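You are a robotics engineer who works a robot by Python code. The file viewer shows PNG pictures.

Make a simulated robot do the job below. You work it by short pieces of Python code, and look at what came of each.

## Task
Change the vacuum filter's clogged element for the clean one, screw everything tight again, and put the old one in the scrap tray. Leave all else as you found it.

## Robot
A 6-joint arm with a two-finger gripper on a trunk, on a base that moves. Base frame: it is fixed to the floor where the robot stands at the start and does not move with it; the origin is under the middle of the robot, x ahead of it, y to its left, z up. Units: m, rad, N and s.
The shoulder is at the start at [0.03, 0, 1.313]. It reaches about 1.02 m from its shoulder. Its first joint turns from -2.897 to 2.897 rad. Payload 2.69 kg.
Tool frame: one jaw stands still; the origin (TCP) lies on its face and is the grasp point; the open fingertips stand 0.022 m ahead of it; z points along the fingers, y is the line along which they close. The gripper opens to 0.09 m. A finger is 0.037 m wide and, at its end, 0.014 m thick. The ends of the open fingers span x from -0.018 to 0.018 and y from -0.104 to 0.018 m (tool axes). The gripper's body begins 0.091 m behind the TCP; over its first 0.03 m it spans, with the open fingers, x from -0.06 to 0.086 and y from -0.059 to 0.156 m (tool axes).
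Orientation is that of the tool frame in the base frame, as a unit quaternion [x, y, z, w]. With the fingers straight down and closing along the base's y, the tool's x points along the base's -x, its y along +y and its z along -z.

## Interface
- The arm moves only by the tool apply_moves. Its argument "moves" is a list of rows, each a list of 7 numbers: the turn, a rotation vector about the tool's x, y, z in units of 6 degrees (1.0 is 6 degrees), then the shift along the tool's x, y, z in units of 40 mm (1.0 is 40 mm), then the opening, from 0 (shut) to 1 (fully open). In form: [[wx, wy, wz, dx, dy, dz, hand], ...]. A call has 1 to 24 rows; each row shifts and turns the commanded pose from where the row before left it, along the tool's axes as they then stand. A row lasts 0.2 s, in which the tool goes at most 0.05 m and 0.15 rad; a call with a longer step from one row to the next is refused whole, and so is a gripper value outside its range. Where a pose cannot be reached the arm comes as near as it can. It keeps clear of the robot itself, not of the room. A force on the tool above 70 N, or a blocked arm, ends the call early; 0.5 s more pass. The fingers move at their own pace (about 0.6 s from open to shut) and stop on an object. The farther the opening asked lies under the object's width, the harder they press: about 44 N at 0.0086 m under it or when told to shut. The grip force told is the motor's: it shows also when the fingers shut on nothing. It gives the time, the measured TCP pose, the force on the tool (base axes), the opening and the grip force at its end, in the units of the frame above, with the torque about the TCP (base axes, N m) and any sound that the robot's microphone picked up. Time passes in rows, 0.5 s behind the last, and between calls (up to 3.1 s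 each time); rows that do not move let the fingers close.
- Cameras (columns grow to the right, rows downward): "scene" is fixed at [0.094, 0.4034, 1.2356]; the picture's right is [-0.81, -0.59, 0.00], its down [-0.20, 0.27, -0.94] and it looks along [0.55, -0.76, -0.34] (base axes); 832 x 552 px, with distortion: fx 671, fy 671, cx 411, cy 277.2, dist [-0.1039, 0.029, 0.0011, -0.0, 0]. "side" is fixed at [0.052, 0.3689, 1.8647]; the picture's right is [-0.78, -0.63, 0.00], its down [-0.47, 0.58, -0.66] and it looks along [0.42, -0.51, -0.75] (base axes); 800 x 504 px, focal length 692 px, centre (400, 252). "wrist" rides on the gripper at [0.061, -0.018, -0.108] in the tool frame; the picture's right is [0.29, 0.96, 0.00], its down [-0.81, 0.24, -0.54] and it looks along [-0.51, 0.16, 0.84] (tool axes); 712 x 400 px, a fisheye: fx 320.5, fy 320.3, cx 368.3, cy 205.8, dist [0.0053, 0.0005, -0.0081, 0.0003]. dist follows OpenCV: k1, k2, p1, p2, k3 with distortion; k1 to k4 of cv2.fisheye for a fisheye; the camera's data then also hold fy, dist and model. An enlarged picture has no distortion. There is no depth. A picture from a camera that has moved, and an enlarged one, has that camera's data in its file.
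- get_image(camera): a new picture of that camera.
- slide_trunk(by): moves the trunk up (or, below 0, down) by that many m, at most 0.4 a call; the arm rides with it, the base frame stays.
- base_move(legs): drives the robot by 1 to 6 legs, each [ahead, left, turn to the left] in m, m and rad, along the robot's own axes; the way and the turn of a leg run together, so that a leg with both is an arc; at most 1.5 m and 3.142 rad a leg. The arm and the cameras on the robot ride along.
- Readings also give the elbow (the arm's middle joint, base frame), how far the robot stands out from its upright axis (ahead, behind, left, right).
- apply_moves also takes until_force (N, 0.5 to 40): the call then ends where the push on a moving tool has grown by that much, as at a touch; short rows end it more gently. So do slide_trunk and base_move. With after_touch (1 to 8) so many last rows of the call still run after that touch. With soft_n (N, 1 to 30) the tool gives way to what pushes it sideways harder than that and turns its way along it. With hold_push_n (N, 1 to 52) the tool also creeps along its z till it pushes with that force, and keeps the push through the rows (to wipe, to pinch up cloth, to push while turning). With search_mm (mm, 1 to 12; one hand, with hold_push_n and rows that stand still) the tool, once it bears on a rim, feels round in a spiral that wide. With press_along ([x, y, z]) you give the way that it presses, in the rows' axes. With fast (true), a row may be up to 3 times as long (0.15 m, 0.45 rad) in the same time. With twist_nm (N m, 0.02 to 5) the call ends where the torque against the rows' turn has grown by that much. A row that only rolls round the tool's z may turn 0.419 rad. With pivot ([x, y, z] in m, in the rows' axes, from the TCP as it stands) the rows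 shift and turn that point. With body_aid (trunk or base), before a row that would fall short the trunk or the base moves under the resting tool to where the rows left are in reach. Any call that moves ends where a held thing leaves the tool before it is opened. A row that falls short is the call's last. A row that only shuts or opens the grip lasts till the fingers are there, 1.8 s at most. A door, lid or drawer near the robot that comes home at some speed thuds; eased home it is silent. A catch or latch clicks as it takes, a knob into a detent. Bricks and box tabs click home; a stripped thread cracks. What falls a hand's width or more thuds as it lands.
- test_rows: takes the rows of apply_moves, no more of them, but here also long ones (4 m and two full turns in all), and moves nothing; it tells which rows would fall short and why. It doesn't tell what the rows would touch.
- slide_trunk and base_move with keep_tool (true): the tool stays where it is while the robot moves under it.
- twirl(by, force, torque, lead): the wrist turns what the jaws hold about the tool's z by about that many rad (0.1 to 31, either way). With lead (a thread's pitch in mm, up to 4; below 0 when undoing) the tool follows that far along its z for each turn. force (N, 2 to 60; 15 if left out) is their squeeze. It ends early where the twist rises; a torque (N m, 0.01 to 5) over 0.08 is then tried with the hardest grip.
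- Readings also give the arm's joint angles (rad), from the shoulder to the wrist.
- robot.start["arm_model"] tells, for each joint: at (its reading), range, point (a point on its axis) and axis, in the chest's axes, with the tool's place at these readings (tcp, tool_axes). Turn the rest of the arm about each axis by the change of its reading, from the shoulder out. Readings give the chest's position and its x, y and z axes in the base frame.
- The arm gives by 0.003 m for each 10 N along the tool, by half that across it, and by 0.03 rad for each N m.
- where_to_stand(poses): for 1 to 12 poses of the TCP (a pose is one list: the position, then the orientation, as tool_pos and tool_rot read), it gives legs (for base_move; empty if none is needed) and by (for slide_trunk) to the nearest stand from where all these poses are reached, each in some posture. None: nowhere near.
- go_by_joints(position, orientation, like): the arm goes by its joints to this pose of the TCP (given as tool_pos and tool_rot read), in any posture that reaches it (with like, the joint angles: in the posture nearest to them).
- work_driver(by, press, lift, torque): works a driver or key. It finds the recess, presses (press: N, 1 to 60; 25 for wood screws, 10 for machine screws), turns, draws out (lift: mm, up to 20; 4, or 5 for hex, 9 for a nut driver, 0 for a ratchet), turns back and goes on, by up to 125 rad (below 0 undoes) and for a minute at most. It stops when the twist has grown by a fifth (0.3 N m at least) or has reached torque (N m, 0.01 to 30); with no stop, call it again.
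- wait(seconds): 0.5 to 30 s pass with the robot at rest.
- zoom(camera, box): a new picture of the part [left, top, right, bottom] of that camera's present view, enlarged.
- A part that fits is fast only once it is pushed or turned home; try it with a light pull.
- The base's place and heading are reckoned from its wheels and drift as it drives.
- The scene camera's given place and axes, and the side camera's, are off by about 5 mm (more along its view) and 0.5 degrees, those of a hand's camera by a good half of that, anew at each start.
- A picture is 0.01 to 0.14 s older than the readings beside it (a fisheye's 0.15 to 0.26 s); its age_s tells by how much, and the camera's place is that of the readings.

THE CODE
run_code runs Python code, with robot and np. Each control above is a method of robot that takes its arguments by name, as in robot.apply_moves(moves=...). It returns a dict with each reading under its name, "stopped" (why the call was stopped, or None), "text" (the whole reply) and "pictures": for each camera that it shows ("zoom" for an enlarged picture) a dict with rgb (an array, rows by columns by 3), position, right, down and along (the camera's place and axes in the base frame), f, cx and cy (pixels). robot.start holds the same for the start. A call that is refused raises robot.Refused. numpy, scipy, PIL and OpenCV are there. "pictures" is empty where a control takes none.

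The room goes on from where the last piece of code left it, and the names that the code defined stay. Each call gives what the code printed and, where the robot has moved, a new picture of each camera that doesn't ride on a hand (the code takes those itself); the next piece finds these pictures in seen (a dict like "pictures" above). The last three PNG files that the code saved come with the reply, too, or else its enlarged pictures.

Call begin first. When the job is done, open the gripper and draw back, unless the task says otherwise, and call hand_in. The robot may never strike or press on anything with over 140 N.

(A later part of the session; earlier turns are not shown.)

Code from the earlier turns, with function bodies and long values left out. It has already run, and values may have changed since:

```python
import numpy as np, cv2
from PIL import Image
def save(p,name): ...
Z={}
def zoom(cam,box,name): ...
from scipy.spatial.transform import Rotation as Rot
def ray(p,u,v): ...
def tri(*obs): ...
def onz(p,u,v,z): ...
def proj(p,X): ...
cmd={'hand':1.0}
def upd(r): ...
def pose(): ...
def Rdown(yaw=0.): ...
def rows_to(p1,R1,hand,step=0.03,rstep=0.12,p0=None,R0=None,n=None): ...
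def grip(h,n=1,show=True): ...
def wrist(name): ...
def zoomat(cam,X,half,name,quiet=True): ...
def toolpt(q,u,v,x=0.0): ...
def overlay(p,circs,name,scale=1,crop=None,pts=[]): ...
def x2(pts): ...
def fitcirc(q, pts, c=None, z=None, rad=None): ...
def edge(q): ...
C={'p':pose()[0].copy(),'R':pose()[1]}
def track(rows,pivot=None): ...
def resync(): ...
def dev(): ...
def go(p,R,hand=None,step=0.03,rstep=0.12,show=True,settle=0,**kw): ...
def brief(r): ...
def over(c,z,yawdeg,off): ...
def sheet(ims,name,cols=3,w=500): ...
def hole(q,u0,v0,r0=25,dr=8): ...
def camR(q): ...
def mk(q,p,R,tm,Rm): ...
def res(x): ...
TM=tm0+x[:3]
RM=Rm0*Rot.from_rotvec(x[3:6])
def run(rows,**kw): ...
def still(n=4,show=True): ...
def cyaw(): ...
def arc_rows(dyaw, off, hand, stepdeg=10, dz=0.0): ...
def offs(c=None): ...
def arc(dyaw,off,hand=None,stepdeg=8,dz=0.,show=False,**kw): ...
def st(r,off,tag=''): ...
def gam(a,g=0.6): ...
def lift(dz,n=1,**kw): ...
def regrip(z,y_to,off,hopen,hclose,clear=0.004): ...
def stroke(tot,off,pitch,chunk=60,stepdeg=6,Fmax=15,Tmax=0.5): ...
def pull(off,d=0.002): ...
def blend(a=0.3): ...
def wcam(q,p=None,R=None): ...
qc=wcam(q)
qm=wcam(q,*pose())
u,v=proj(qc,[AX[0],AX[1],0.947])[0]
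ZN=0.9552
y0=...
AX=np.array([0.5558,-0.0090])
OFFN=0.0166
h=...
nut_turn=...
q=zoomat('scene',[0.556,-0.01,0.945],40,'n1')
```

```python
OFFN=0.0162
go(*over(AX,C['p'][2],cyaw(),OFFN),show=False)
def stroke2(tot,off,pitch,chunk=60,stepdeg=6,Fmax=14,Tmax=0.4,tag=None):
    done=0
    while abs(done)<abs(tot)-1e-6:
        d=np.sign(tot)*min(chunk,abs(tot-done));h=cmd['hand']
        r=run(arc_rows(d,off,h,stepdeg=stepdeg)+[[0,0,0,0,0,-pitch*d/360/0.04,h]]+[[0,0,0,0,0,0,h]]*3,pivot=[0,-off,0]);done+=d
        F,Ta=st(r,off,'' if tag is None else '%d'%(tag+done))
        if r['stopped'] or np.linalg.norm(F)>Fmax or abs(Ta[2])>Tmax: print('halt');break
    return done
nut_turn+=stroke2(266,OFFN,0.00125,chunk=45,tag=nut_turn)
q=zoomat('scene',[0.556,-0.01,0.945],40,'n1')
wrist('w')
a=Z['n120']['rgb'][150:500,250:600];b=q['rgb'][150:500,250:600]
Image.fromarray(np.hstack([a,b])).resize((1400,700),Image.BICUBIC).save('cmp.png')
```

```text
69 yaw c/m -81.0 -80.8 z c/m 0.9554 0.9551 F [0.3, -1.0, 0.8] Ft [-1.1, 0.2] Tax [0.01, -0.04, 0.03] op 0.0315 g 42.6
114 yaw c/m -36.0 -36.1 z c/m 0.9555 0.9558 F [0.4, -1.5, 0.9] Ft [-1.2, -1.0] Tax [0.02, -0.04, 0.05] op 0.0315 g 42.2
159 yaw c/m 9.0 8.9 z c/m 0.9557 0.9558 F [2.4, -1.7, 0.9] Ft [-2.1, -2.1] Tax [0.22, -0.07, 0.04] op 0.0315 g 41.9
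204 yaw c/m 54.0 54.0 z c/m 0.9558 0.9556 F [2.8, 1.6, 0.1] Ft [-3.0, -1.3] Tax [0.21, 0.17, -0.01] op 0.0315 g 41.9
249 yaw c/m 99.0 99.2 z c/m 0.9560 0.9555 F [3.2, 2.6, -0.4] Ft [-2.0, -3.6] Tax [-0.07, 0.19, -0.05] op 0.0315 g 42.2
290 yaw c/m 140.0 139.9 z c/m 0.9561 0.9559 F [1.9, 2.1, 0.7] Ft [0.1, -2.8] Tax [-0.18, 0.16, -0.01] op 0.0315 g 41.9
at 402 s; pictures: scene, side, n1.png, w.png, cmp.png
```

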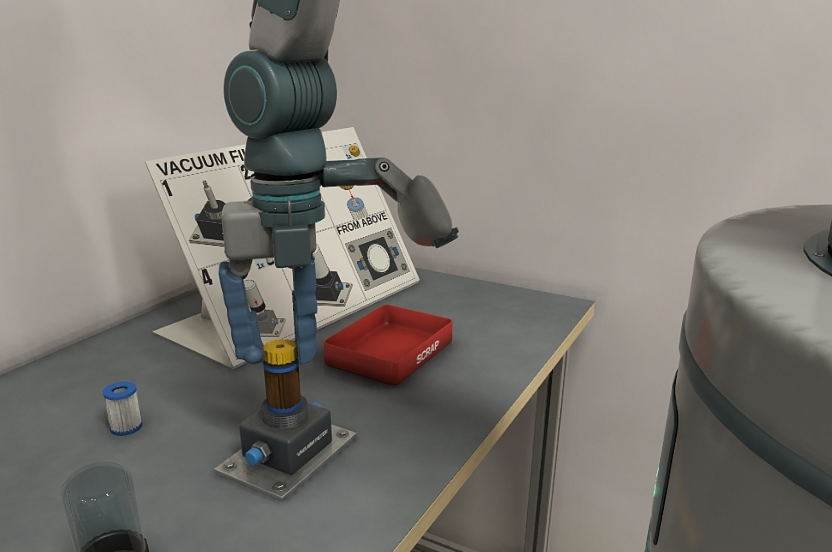

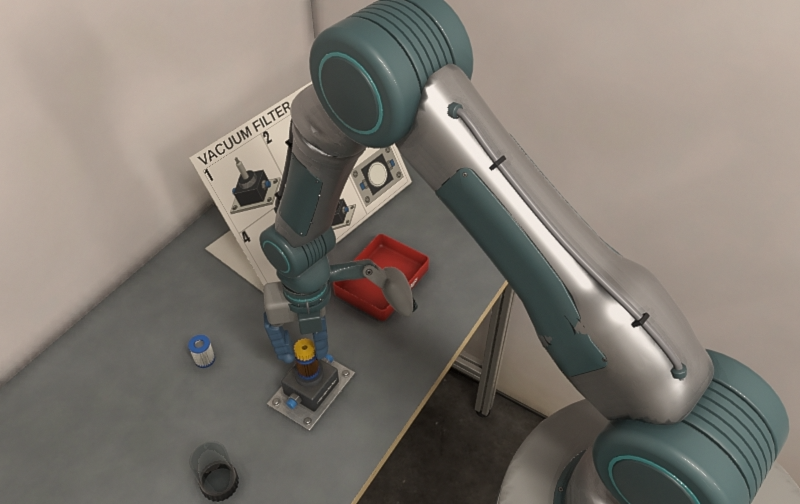

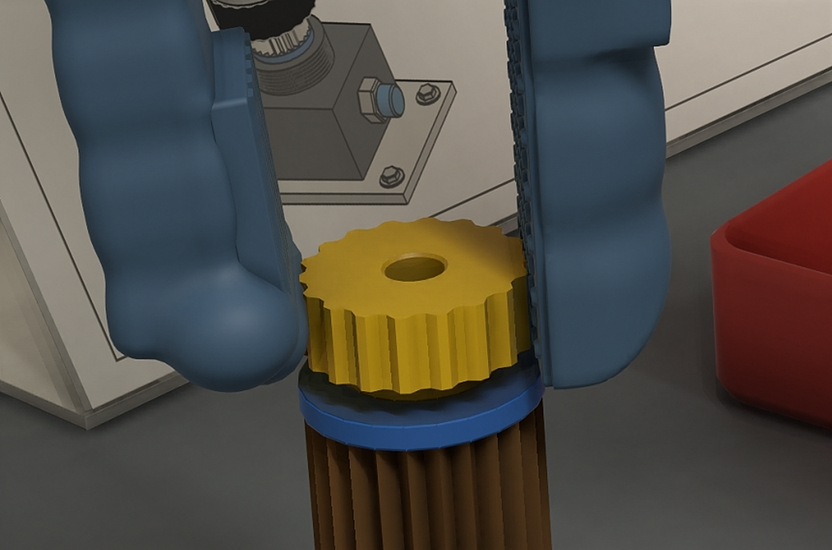

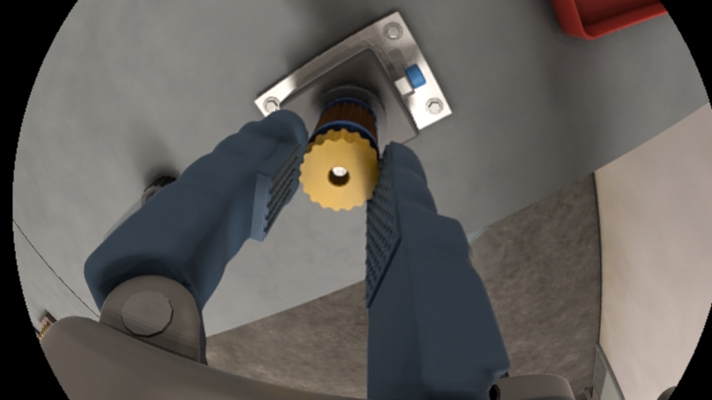

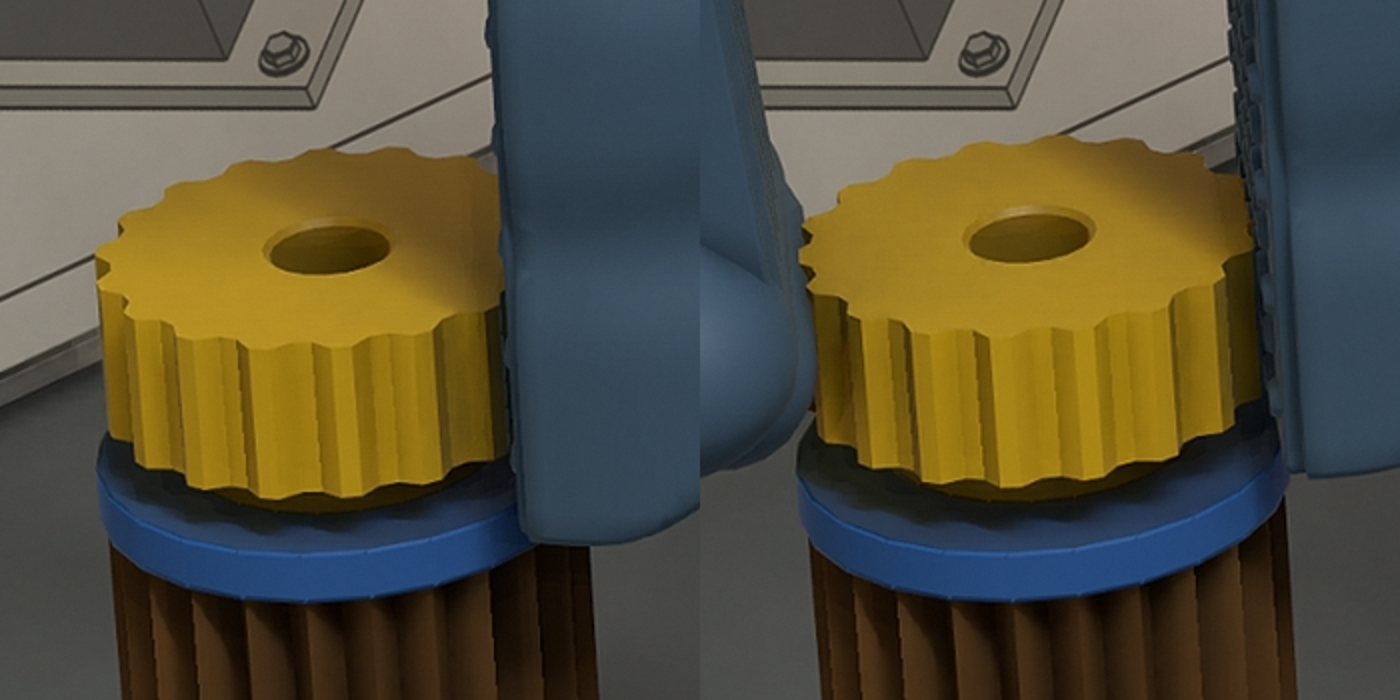

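```python
def pulltest(off):
    F0,_=st(still(3,show=False),off,'before')
    lift(0.002,2);F1,_=st(still(4,show=False),off,'pull')
    free=F1[2]>-1.8
    if not free: lift(-0.002,1)
    return free
def regrip(z,y_to,off,hopen,hclose,clear=0.004):
    y=cyaw()
    run([[0,0,0,0,0,0,hopen]]);still(2,show=False)
    go(*over(AX,z,y,off+clear),show=False,step=0.002)
    ds=[]
    n=4
    for k in range(n):
        r=arc((y_to-y)/n,off+clear)
        assert not r['stopped'],r['text']
        ds.append(dev()[0])
    dm=np.mean(ds,0);print('mean dev',dm.round(2))
    C['p'][2]+=0.7*dm[2]/1000
    go(*over(AX,z,y_to,off+clear),show=False,settle=1)
    go(*over(AX,z,y_to,off),show=False,step=0.002,settle=2)
    for h in hclose: run([[0,0,0,0,0,0,h]])
    return st(still(4,show=False),off,'grip')
free=pulltest(OFFN)
for k in range(2):
    if free: break
    regrip(ZN+nut_turn/360*0.00125-0.0003,-150,OFFN,0.52,[0.37,0.28])
    nut_turn+=stroke2(290,OFFN,0.00125,chunk=58,tag=nut_turn)
    free=pulltest(OFFN)
print(free,nut_turn)
q=zoomat('scene',[0.556,-0.01,0.945],40,'n1')
```

```text
before yaw c/m 140.0 139.9 z c/m 0.9561 0.9559 F [1.9, 2.3, 0.4] Ft [-0.0, -3.0] Tax [-0.17, 0.17, -0.03] op 0.0315 g 41.5
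pull yaw c/m 140.0 139.9 z c/m 0.9581 0.9559 F [2.9, 0.8, -4.9] Ft [1.7, -2.5] Tax [-0.16, 0.06, 0.02] op 0.0315 g 42.0
mean dev [-0.27 -0.72  0.05]
grip yaw c/m -150.0 -150.1 z c/m 0.9559 0.9551 F [0.9, 0.0, 0.9] Ft [0.8, 0.4] Tax [-0.07, -0.05, -0.03] op 0.0321 g 34.3
348 yaw c/m -92.0 -92.1 z c/m 0.9561 0.9570 F [0.2, -1.4, 1.0] Ft [-1.4, 0.2] Tax [0.01, -0.04, -0.01] op 0.0321 g 34.4
406 yaw c/m -34.0 -33.8 z c/m 0.9563 0.9551 F [3.2, -2.9, 0.1] Ft [-4.3, -0.7] Tax [0.02, -0.06, -0.07] op 0.0321 g 34.1
464 yaw c/m 24.0 24.1 z c/m 0.9565 0.9555 F [3.7, -1.3, 0.6] Ft [-2.9, -2.7] Tax [0.04, -0.08, 0.03] op 0.0321 g 34.4
522 yaw c/m 82.0 81.9 z c/m 0.9567 0.9562 F [2.6, 2.1, 1.0] Ft [-2.5, -2.3] Tax [0.15, 0.15, 0.01] op 0.0321 g 34.4
580 yaw c/m 140.0 140.0 z c/m 0.9569 0.9575 F [1.2, 2.1, 0.9] Ft [-0.4, -2.4] Tax [-0.03, -0.02, 0.03] op 0.0321 g 34.6
before yaw c/m 140.0 139.9 z c/m 0.9569 0.9575 F [0.8, 2.0, 1.2] Ft [-0.7, -2.1] Tax [-0.0, -0.02, -0.01] op 0.0321 g 34.4
pull yaw c/m 140.0 139.9 z c/m 0.9589 0.9575 F [-0.0, 3.0, -4.7] Ft [-1.9, -2.3] Tax [0.08, -0.08, 0.02] op 0.0321 g 34.8
mean dev [ 0.3  -0.88 -0.33]
grip yaw c/m -150.0 -150.1 z c/m 0.9569 0.9565 F [-2.4, -0.8, -0.2] Ft [-2.5, -0.5] Tax [-0.22, -0.08, 0.0] op 0.0312 g 28.4
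638 yaw c/m -92.0 -91.9 z c/m 0.9571 0.9577 F [-2.1, -2.8, 0.9] Ft [-2.9, -2.0] Tax [-0.02, 0.06, -0.01] op 0.0312 g 28.3
696 yaw c/m -34.0 -33.8 z c/m 0.9573 0.9585 F [1.4, -4.0, -0.4] Ft [-3.3, -2.5] Tax [-0.15, -0.07, 0.02] op 0.0312 g 28.1
754 yaw c/m 24.0 24.0 z c/m 0.9575 0.9580 F [3.9, -1.4, -0.1] Ft [-3.0, -2.9] Tax [-0.13, -0.08, -0.05] op 0.0312 g 27.9
812 yaw c/m 82.0 82.3 z c/m 0.9577 0.9571 F [2.0, 1.7, 0.3] Ft [-2.0, -1.8] Tax [0.06, -0.12, 0.05] op 0.0312 g 28.2
870 yaw c/m 140.0 139.9 z c/m 0.9579 0.9581 F [1.0, 2.3, -0.2] Ft [-0.8, -2.4] Tax [0.08, 0.05, 0.02] op 0.0312 g 27.7
before yaw c/m 140.0 139.9 z c/m 0.9579 0.9581 F [0.4, 2.2, -0.2] Ft [-1.1, -2.0] Tax [-0.01, -0.0, 0.01] op 0.0312 g 27.9
pull yaw c/m 140.0 139.9 z c/m 0.9599 0.9581 F [0.2, 2.3, -5.3] Ft [-1.3, -1.8] Tax [0.07, -0.04, 0.01] op 0.0312 g 27.6
False 870
at 470 s; pictures: scene, side, n1.png
```

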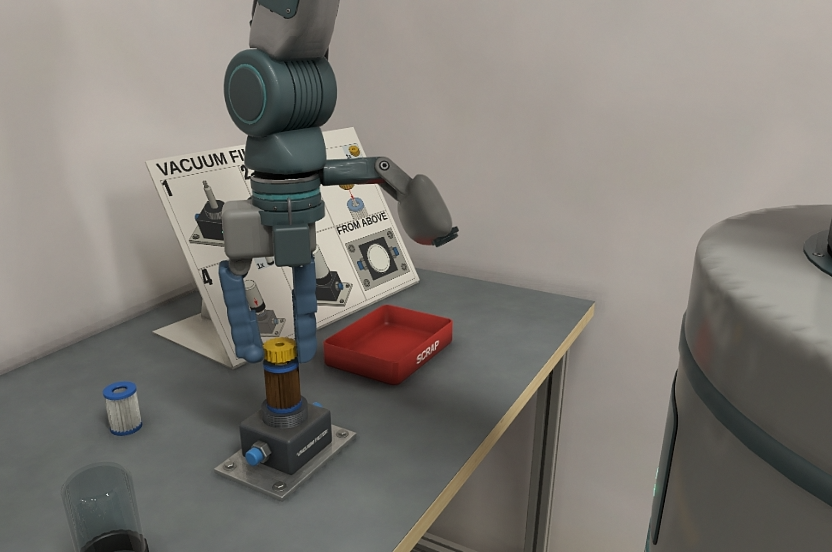

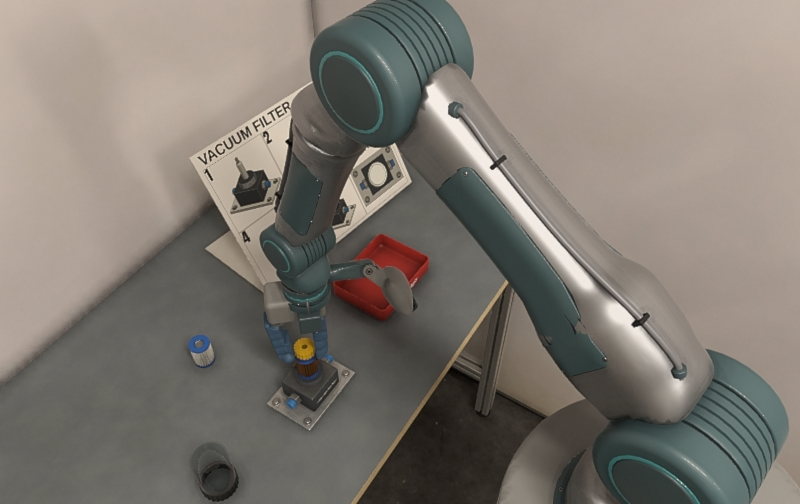

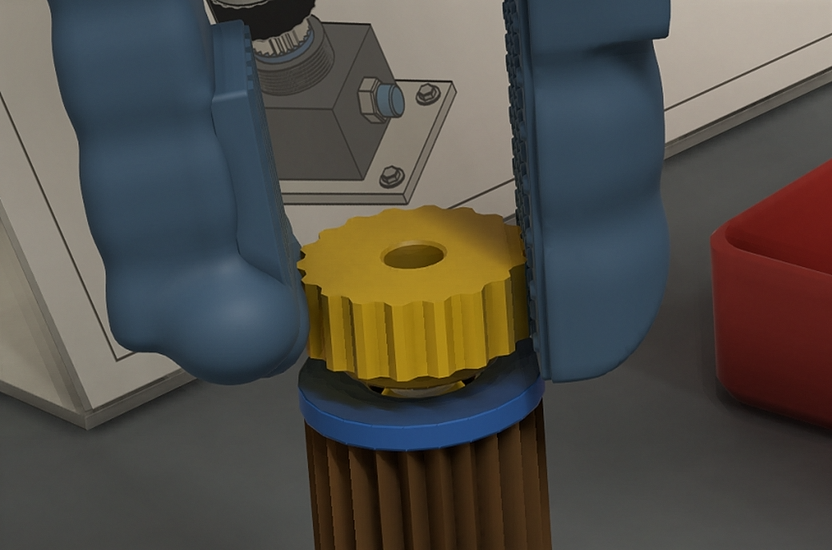

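```python
regrip(ZN+nut_turn/360*0.00125-0.0003,-150,OFFN,0.52,[0.37,0.24])
wrist('wnut0')
lift(0.0012);st(still(3,show=False),OFFN,'pre')
nut_turn+=stroke2(290,OFFN,0.00125,chunk=29,tag=nut_turn)
q=zoomat('scene',[0.556,-0.01,0.945],40,'n1')
wrist('wnut1')
```

```text
mean dev [-0.12 -0.25  0.55]
grip yaw c/m -150.0 -150.0 z c/m 0.9579 0.9580 F [-2.8, -0.1, -0.0] Ft [-2.5, -1.3] Tax [-0.17, -0.09, -0.02] op 0.0316 g 43.8
pre yaw c/m -150.0 -150.1 z c/m 0.9591 0.9580 F [-0.1, 0.4, -3.5] Ft [0.1, -0.4] Tax [-0.09, -0.09, 0.01] op 0.0316 g 43.9
899 yaw c/m -121.0 -120.8 z c/m 0.9592 0.9585 F [-2.9, -0.2, -3.8] Ft [-1.7, -2.4] Tax [-0.19, -0.19, -0.03] op 0.0316 g 44.2
928 yaw c/m -92.0 -92.1 z c/m 0.9593 0.9583 F [0.2, -1.6, -4.0] Ft [-1.6, 0.2] Tax [-0.02, 0.01, 0.04] op 0.0316 g 43.8
957 yaw c/m -63.0 -63.3 z c/m 0.9594 0.9580 F [-1.2, -1.9, -3.9] Ft [-1.1, -1.9] Tax [-0.05, -0.07, 0.05] op 0.0316 g 44.0
986 yaw c/m -34.0 -34.4 z c/m 0.9595 0.9576 F [-0.2, -1.5, -3.1] Ft [-0.7, -1.4] Tax [0.15, -0.15, 0.04] op 0.0316 g 43.7
1015 yaw c/m -5.0 -5.2 z c/m 0.9596 0.9576 F [1.6, -1.6, -1.3] Ft [-1.8, -1.4] Tax [0.03, -0.03, -0.02] op 0.0316 g 44.0
1044 yaw c/m 24.0 24.1 z c/m 0.9597 0.9591 F [2.7, -0.6, -4.4] Ft [-2.2, -1.7] Tax [0.23, -0.01, 0.01] op 0.0316 g 43.6
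1073 yaw c/m 53.0 53.1 z c/m 0.9598 0.9584 F [3.9, -0.2, -3.9] Ft [-2.2, -3.2] Tax [0.24, 0.31, -0.03] op 0.0316 g 44.1
1102 yaw c/m 82.0 82.0 z c/m 0.9599 0.9596 F [2.0, 0.6, 0.2] Ft [-0.8, -1.9] Tax [0.0, 0.01, -0.0] op 0.0316 g 44.3
1131 yaw c/m 111.0 110.9 z c/m 0.9600 0.9593 F [0.4, 1.0, 0.1] Ft [-0.8, -0.8] Tax [0.01, -0.02, 0.01] op 0.0316 g 43.9
1160 yaw c/m 140.0 139.6 z c/m 0.9601 0.9591 F [0.3, 0.0, -0.1] Ft [0.3, -0.2] Tax [0.0, 0.01, 0.02] op 0.0316 g 44.0
at 505 s; pictures: scene, side, wnut0.png, n1.png, wnut1.png
```

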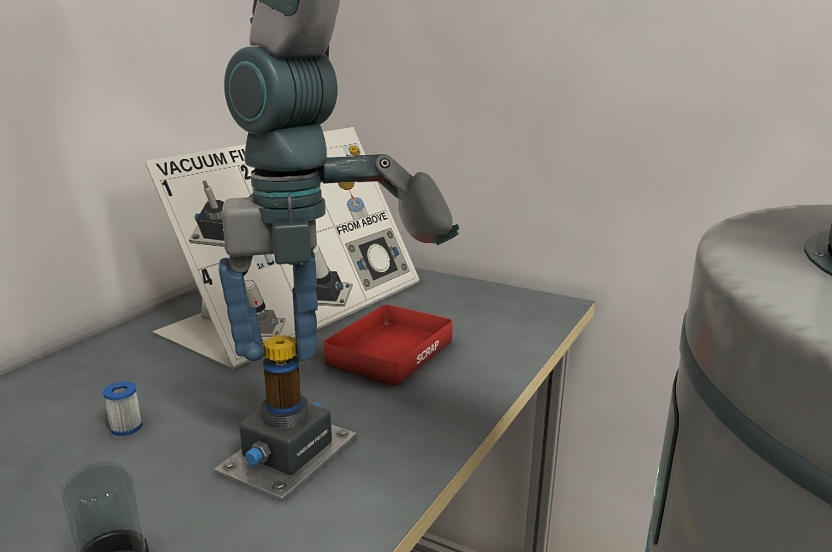

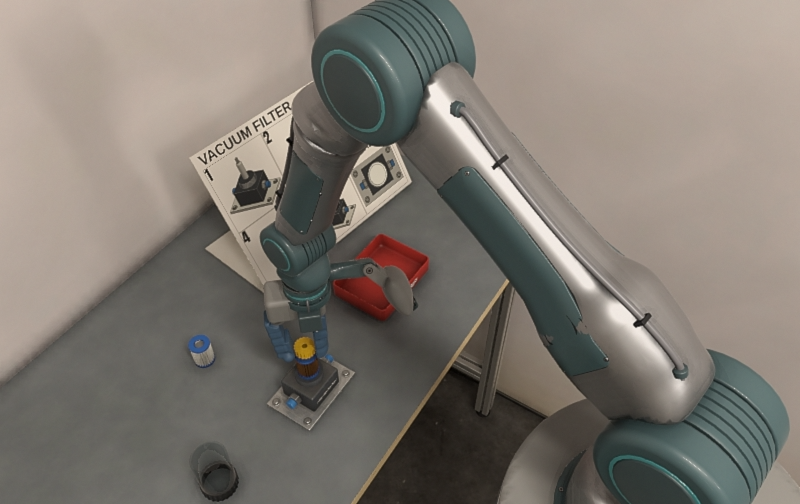

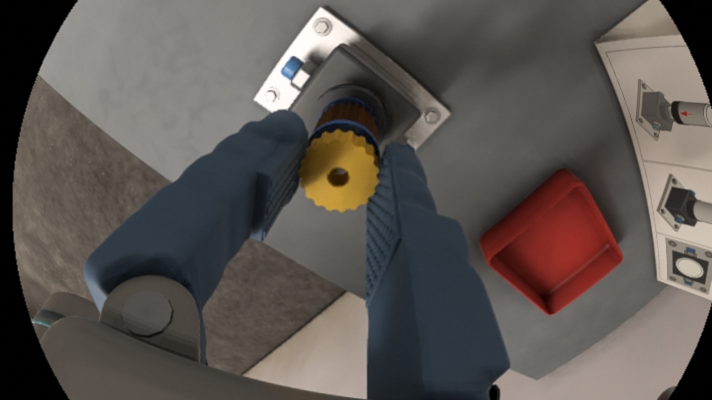

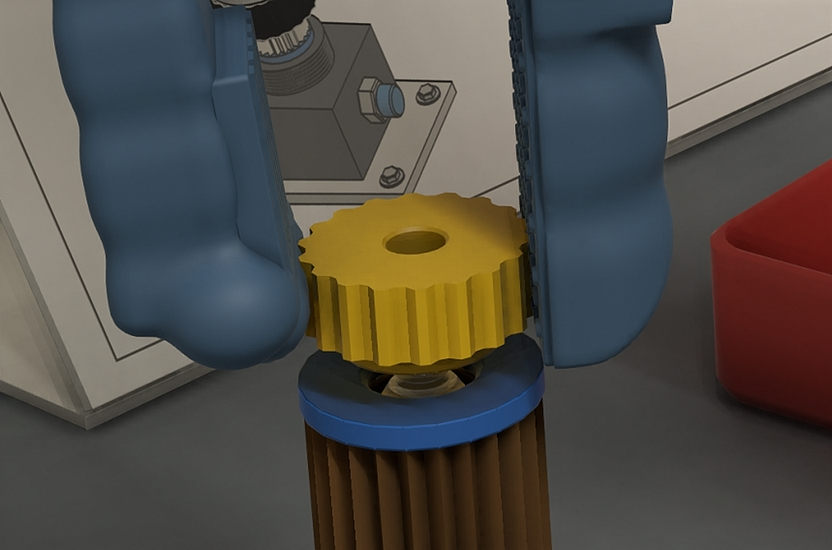

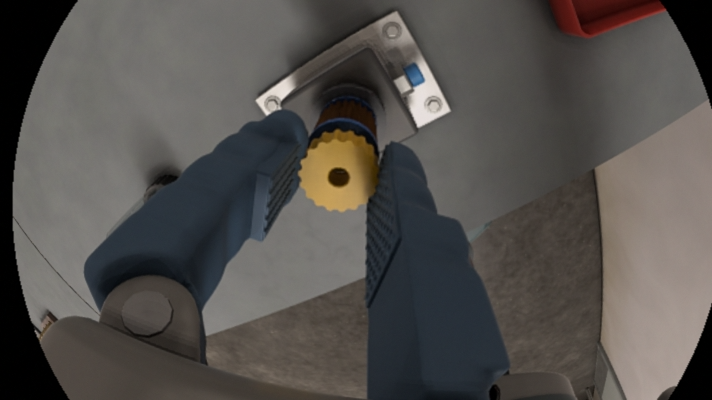

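```python
NUTBOX=[285,120,395,230]
def wz(name,box=NUTBOX):
    q=robot.zoom(camera='wrist',box=box)['pictures']['zoom'];q['Cp'],q['CR']=C['p'].copy(),C['R'];q['tp'],q['tR']=pose();save(q,name+'.png');Z[name]=q;return q
wi=[wz('nut_ref')['rgb']]
for i in range(5):
    lift(0.003,3);F,_=st(still(3,show=False),OFFN,'lift')
    if F[2]<-3: break
wi.append(wz('nut_ref2')['rgb'])
q=zoomat('scene',[0.556,-0.01,0.945],40,'n1')
sheet(wi,'sheet',cols=2,w=712)
```

```text
lift yaw c/m 140.0 139.5 z c/m 0.9631 0.9629 F [0.3, 0.2, 0.0] Ft [0.1, -0.4] Tax [-0.02, 0.01, -0.01] op 0.0316 g 43.7
lift yaw c/m 140.0 139.6 z c/m 0.9661 0.9664 F [0.1, 0.0, -0.0] Ft [0.1, -0.1] Tax [0.02, 0.05, -0.03] op 0.0316 g 44.0
lift yaw c/m 140.0 139.6 z c/m 0.9691 0.9675 F [0.2, 0.0, -0.2] Ft [0.1, -0.2] Tax [0.0, 0.02, -0.03] op 0.0316 g 44.0
lift yaw c/m 140.0 139.6 z c/m 0.9721 0.9732 F [0.2, -0.1, -0.3] Ft [0.3, -0.0] Tax [0.02, 0.01, -0.02] op 0.0316 g 44.4
lift yaw c/m 140.0 139.6 z c/m 0.9751 0.9752 F [0.1, 0.1, -0.0] Ft [0.0, -0.2] Tax [0.04, -0.0, 0.01] op 0.0316 g 44.2
at 513 s; pictures: scene, side, nut_ref2.png, n1.png, sheet.png
```

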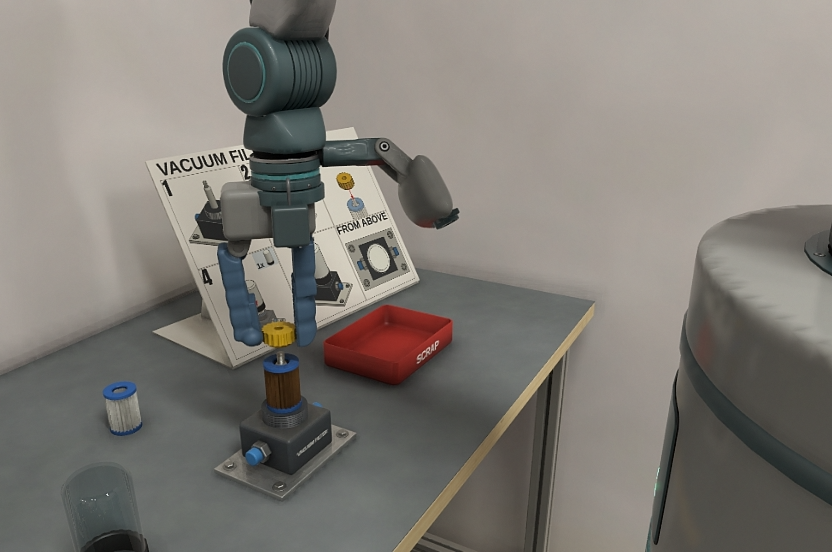

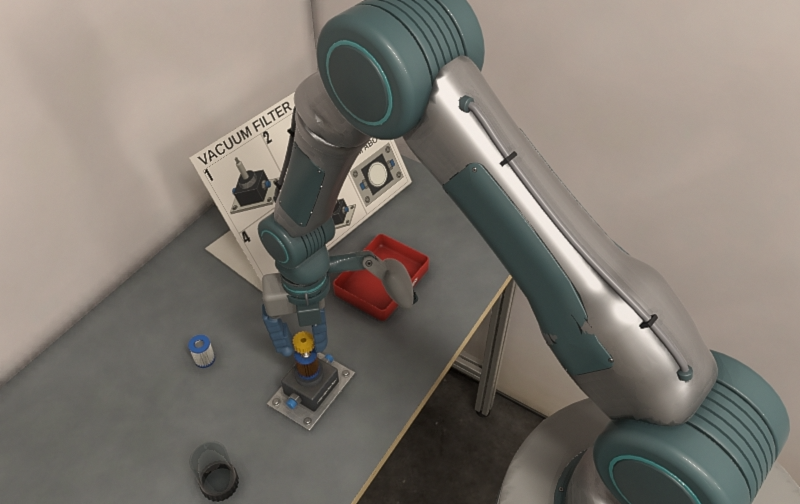

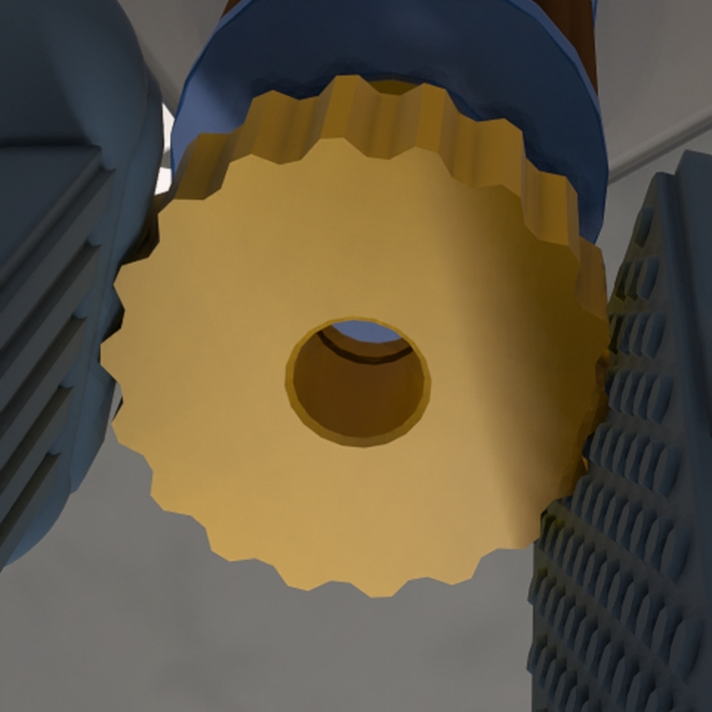

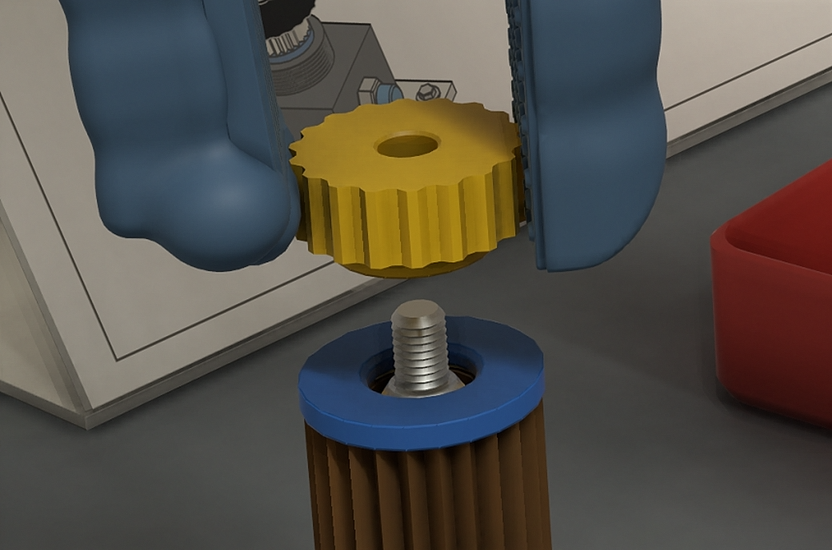

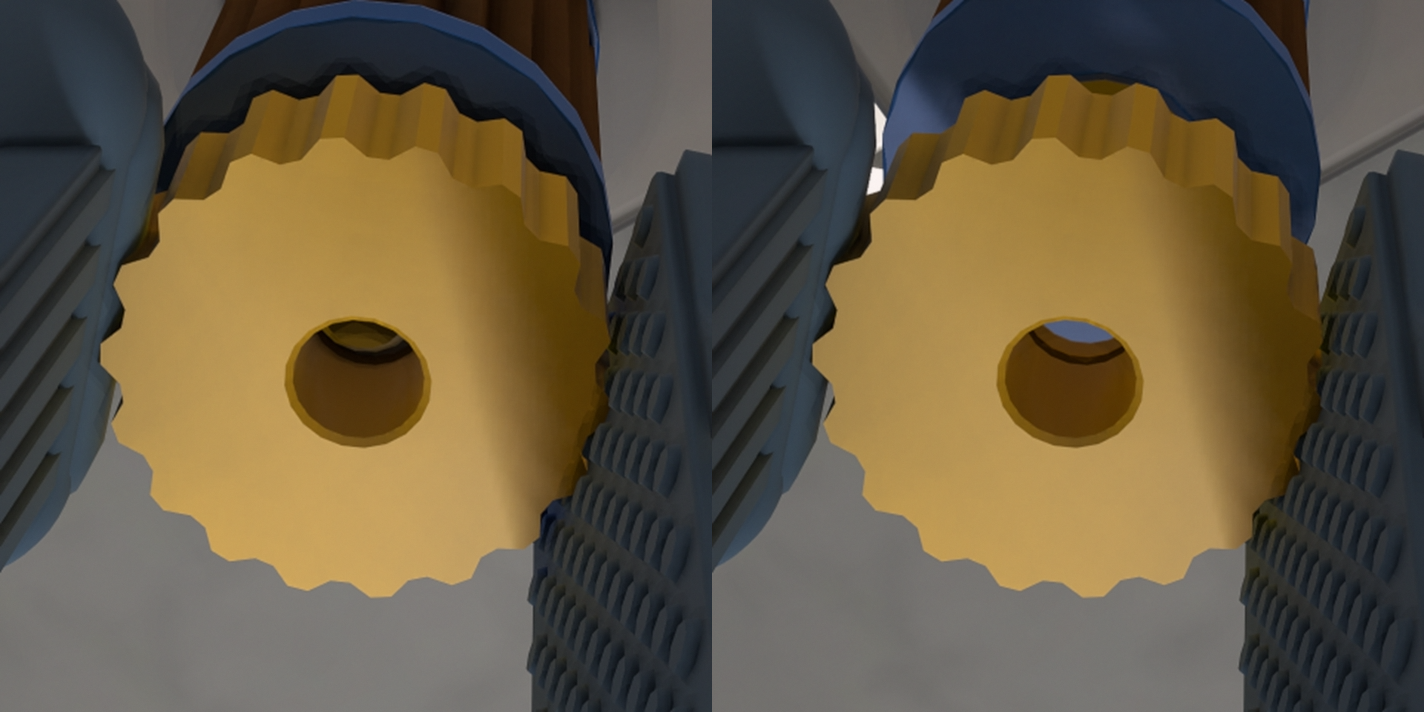

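```python
NUT=np.array([0.65,0.11])
go(*over(AX,1.0,140,OFFN),step=0.008,show=False)
arc(-170,OFFN)
go(*over(NUT,1.0,-30,OFFN),step=0.012)
go(*over(NUT,0.86,-30,OFFN),step=0.01,settle=3)
wz('nut_ref3')
r=go(*over(NUT,0.835,-30,OFFN),step=0.001,until_force=2.0)
st(still(4,show=False),OFFN)
q=zoomat('scene',[NUT[0],NUT[1],0.835],40,'n1')
wz('nut_ref4')
```

```text
pos [0.6588, 0.1251, 0.9998] ypr [-30.13, -0.08, 0.14] F [0.2, -0.2, -1.1] T [-0.01, 0.03, 0.0] open 0.0316 g 43.9 stop None t 522.2
   dev [ 0.7  1.1 -0.2] [ 0.08 -0.14 -0.13]
pos [0.6588, 0.1238, 0.8613] ypr [-30.27, -0.27, 0.31] F [0.07, 0.23, -0.47] T [-0.03, 0.01, -0.03] open 0.0316 g 43.5 stop None t 525.9
   dev [ 0.7 -0.2  1.3] [ 0.13 -0.39 -0.27]
pos [0.6588, 0.1235, 0.8443] ypr [-30.27, -0.16, 0.28] F [0.1, 0.4, 0.0] T [-0.04, 0.01, 0.02] open 0.0316 g 44.1 stop stopped in row 20: the force on the tool changed by as much as was asked; the commanded pose now lies on the row's line, as far along as the tool got t 530.4
   | stopped in row 20: the force on the tool changed by as much as was asked; the commanded pose now lies on the row's line, as far along as the tool got
   dev [ 0.7 -0.5  0. ] [ 0.16 -0.28 -0.27]
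 yaw c/m -30.0 -30.3 z c/m 0.8443 0.8445 F [-0.2, -0.2, -0.1] Ft [0.1, -0.2] Tax [0.02, 0.03, 0.01] op 0.0316 g 44.1
at 531 s; pictures: scene, side, nut_ref3.png, n1.png, nut_ref4.png
```

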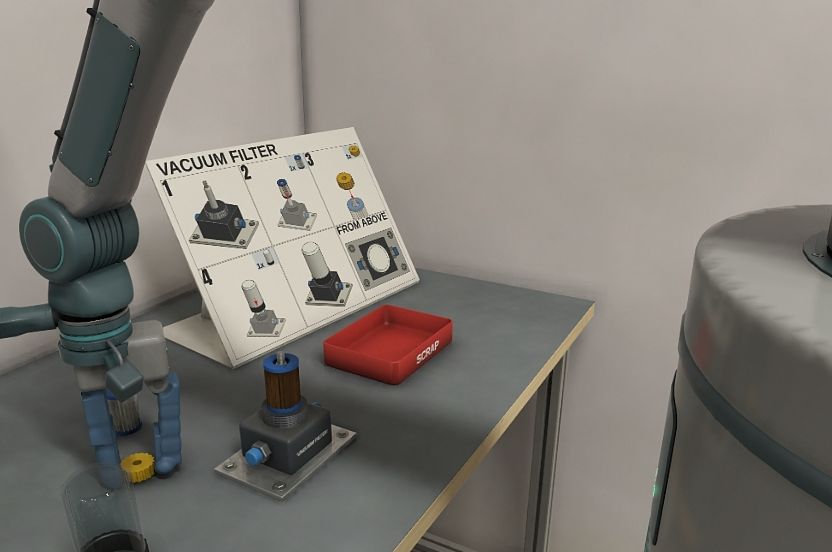

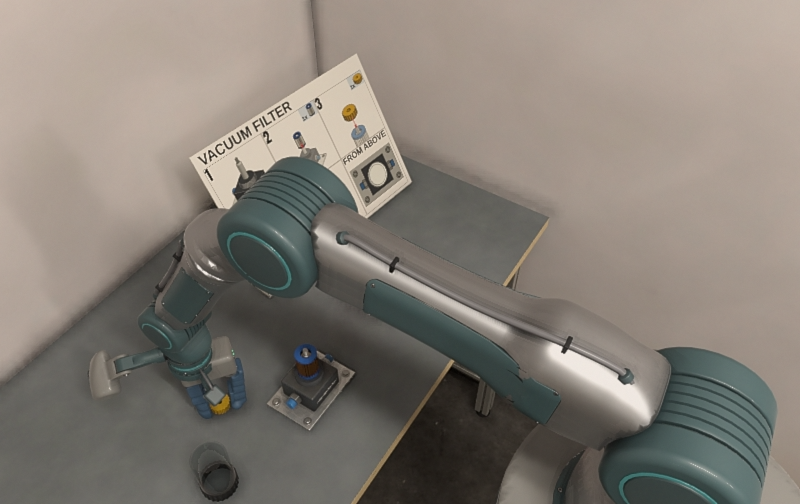

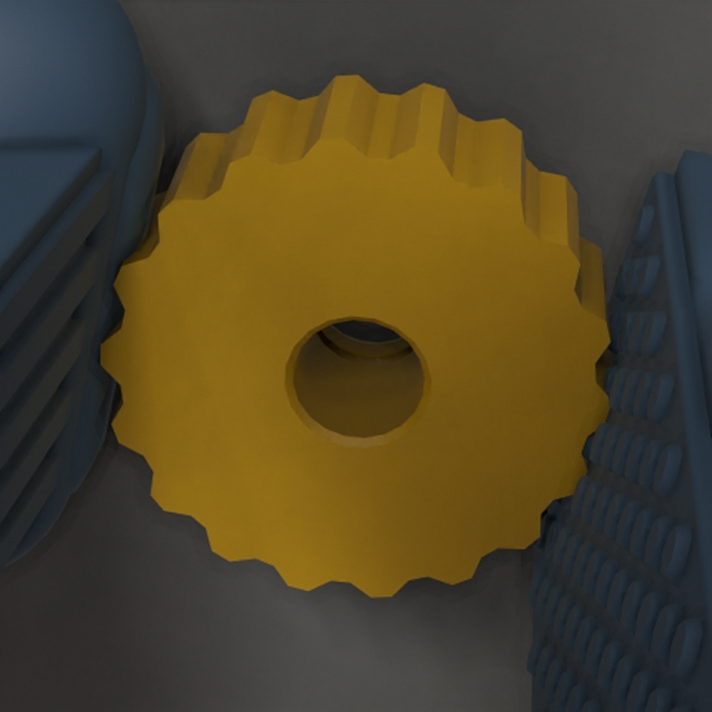

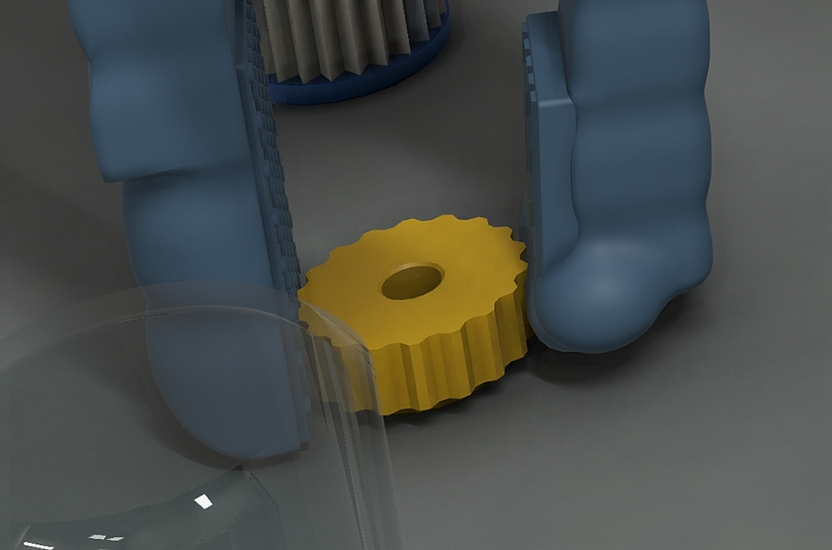

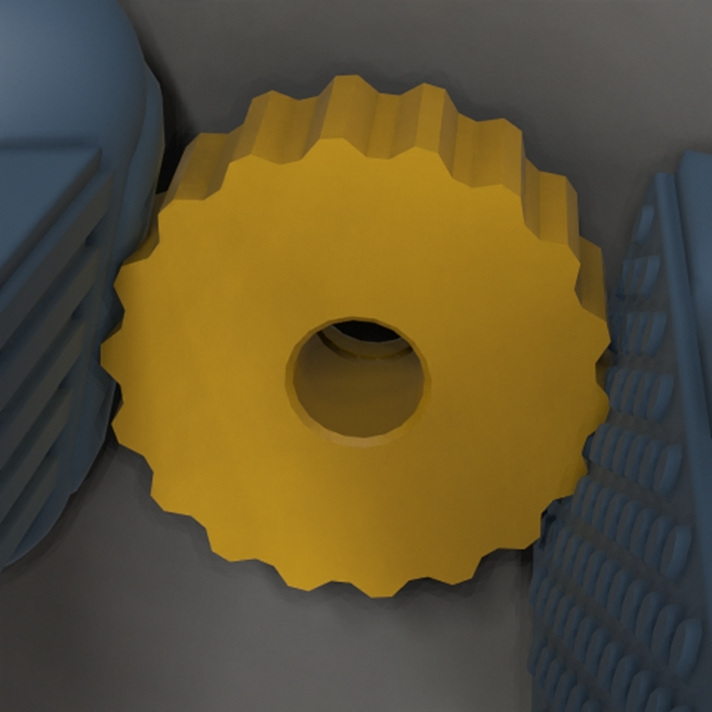

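```python
for i in range(3):
    lift(-0.0005);F,_=st(still(4,show=False),OFFN)
    if F[2]>0.8: break
assert F[2]>0.8
NUT_Z=C['p'][2]+F[2]*0.0003
for h in [0.33,0.38,0.5]: run([[0,0,0,0,0,0,h]])
st(still(3,show=False),OFFN)
lift(0.0015)
go(*over(NUT,C['p'][2],-30,0.021),step=0.002,show=False)
go(*over(NUT,0.88,-30,0.021),step=0.01,settle=3)
q=wz('nut_tab',[270,70,400,200])
go(*over(NUT,1.0,-30,0.021),step=0.02)
print(NUT_Z)
```

```text
yaw c/m -30.0 -30.3 z c/m 0.8438 0.8440 F [-0.0, -0.0, -0.3] Ft [0.0, -0.1] Tax [-0.01, 0.0, -0.01] op 0.0316 g 43.3
 yaw c/m -30.0 -30.3 z c/m 0.8433 0.8433 F [-0.3, 0.1, 1.7] Ft [0.3, -0.1] Tax [0.0, 0.03, -0.02] op 0.0316 g 44.0
 yaw c/m -30.0 -30.3 z c/m 0.8433 0.8424 F [-0.1, 0.2, -0.2] Ft [0.2, 0.1] Tax [-0.01, -0.03, 0.0] op 0.0453 g 0.0
pos [0.6601, 0.1278, 0.8793] ypr [-30.27, 0.16, -0.28] F [0.19, -0.1, 0.09] T [0.02, -0.01, 0.04] open 0.0455 g 0.0 stop None t 540.5
   dev [-0.4 -0.4 -0.7] [-0.16  0.28 -0.27]
pos [0.6609, 0.1274, 0.998] ypr [-30.38, -0.03, -0.11] F [0.1, 1.1, 0.0] T [0.01, 0.03, 0.0] open 0.0451 g 0.1 stop None t 542.2
   dev [ 0.4 -0.8 -2. ] [-0.11  0.03 -0.38]
0.8437918461538467
at 542 s; pictures: scene, side, nut_tab.png
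```

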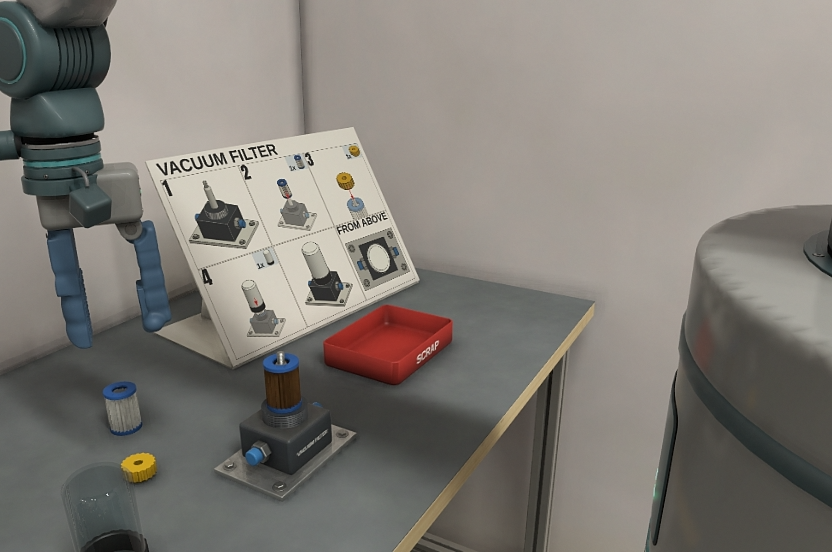

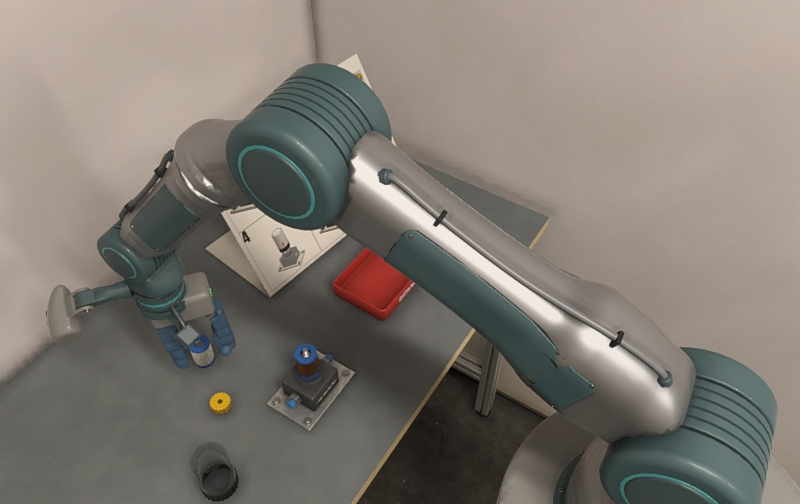

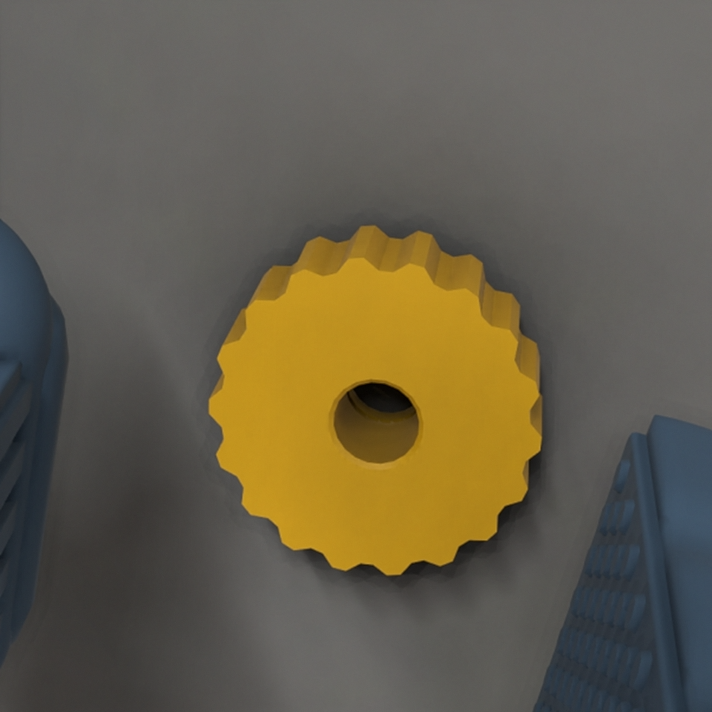

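```python
C['p'][2]-=0.0007;C['R']=Rot.from_rotvec(np.radians([0,0,-0.3]))*C['R']
go(*over(AX,1.0,-50,0.024),hand=0.6,step=0.02,settle=3)
q=wz('stud0',[250,60,390,200])
go(*over(AX,0.918,-50,0.024),step=0.005,until_force=3,settle=2)
go(*over(AX,0.918,-50,0.0176),step=0.001,settle=2,show=False)
st(still(3,show=False),0.0176)
for h in [0.44,0.40,0.37,0.34]:
    run([[0,0,0,0,0,0,h]]);st(still(3,show=False),0.0176,str(h))
q=zoomat('scene',[0.556,-0.01,0.92],50,'e1')
wz('el_ref',[260,110,400,250])
```

```text
pos [0.5748, 0.0043, 0.9994] ypr [-49.9, -0.15, -0.06] F [0.02, -0.65, -0.05] T [-0.02, 0.03, 0.02] open 0.0546 g 0.1 stop None t 544.7
   dev [ 0.6 -2.1 -0.6] [-0.15 -0.06  0.1 ]
pos [0.5748, 0.0046, 0.9176] ypr [-49.8, -0.15, -0.06] F [-0.01, -0.14, 0.11] T [0.01, 0.01, -0.05] open 0.0546 g 0.0 stop None t 548.9
   dev [ 0.6 -1.8 -0.4] [-0.15 -0.06  0.2 ]
 yaw c/m -50.0 -49.8 z c/m 0.9180 0.9181 F [0.2, 0.5, 0.3] Ft [0.2, 0.5] Tax [-0.04, 0.03, 0.01] op 0.0546 g 0.0
0.44 yaw c/m -50.0 -49.8 z c/m 0.9180 0.9178 F [0.2, -0.1, -0.0] Ft [-0.2, 0.1] Tax [0.02, 0.01, 0.02] op 0.0397 g 0.0
0.4 yaw c/m -50.0 -49.8 z c/m 0.9180 0.9177 F [0.0, 0.1, 0.3] Ft [0.0, 0.1] Tax [0.03, 0.01, 0.02] op 0.0364 g 0.0
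0.37 yaw c/m -50.0 -49.8 z c/m 0.9180 0.9186 F [-0.6, 0.6, 0.7] Ft [0.8, -0.1] Tax [0.03, -0.03, 0.0] op 0.0348 g 6.2
0.34 yaw c/m -50.0 -49.9 z c/m 0.9180 0.9186 F [-0.4, 0.3, 1.0] Ft [0.5, -0.1] Tax [-0.01, -0.03, -0.0] op 0.0344 g 20.3
at 558 s; pictures: scene, side, stud0.png, e1.png, el_ref.png
```

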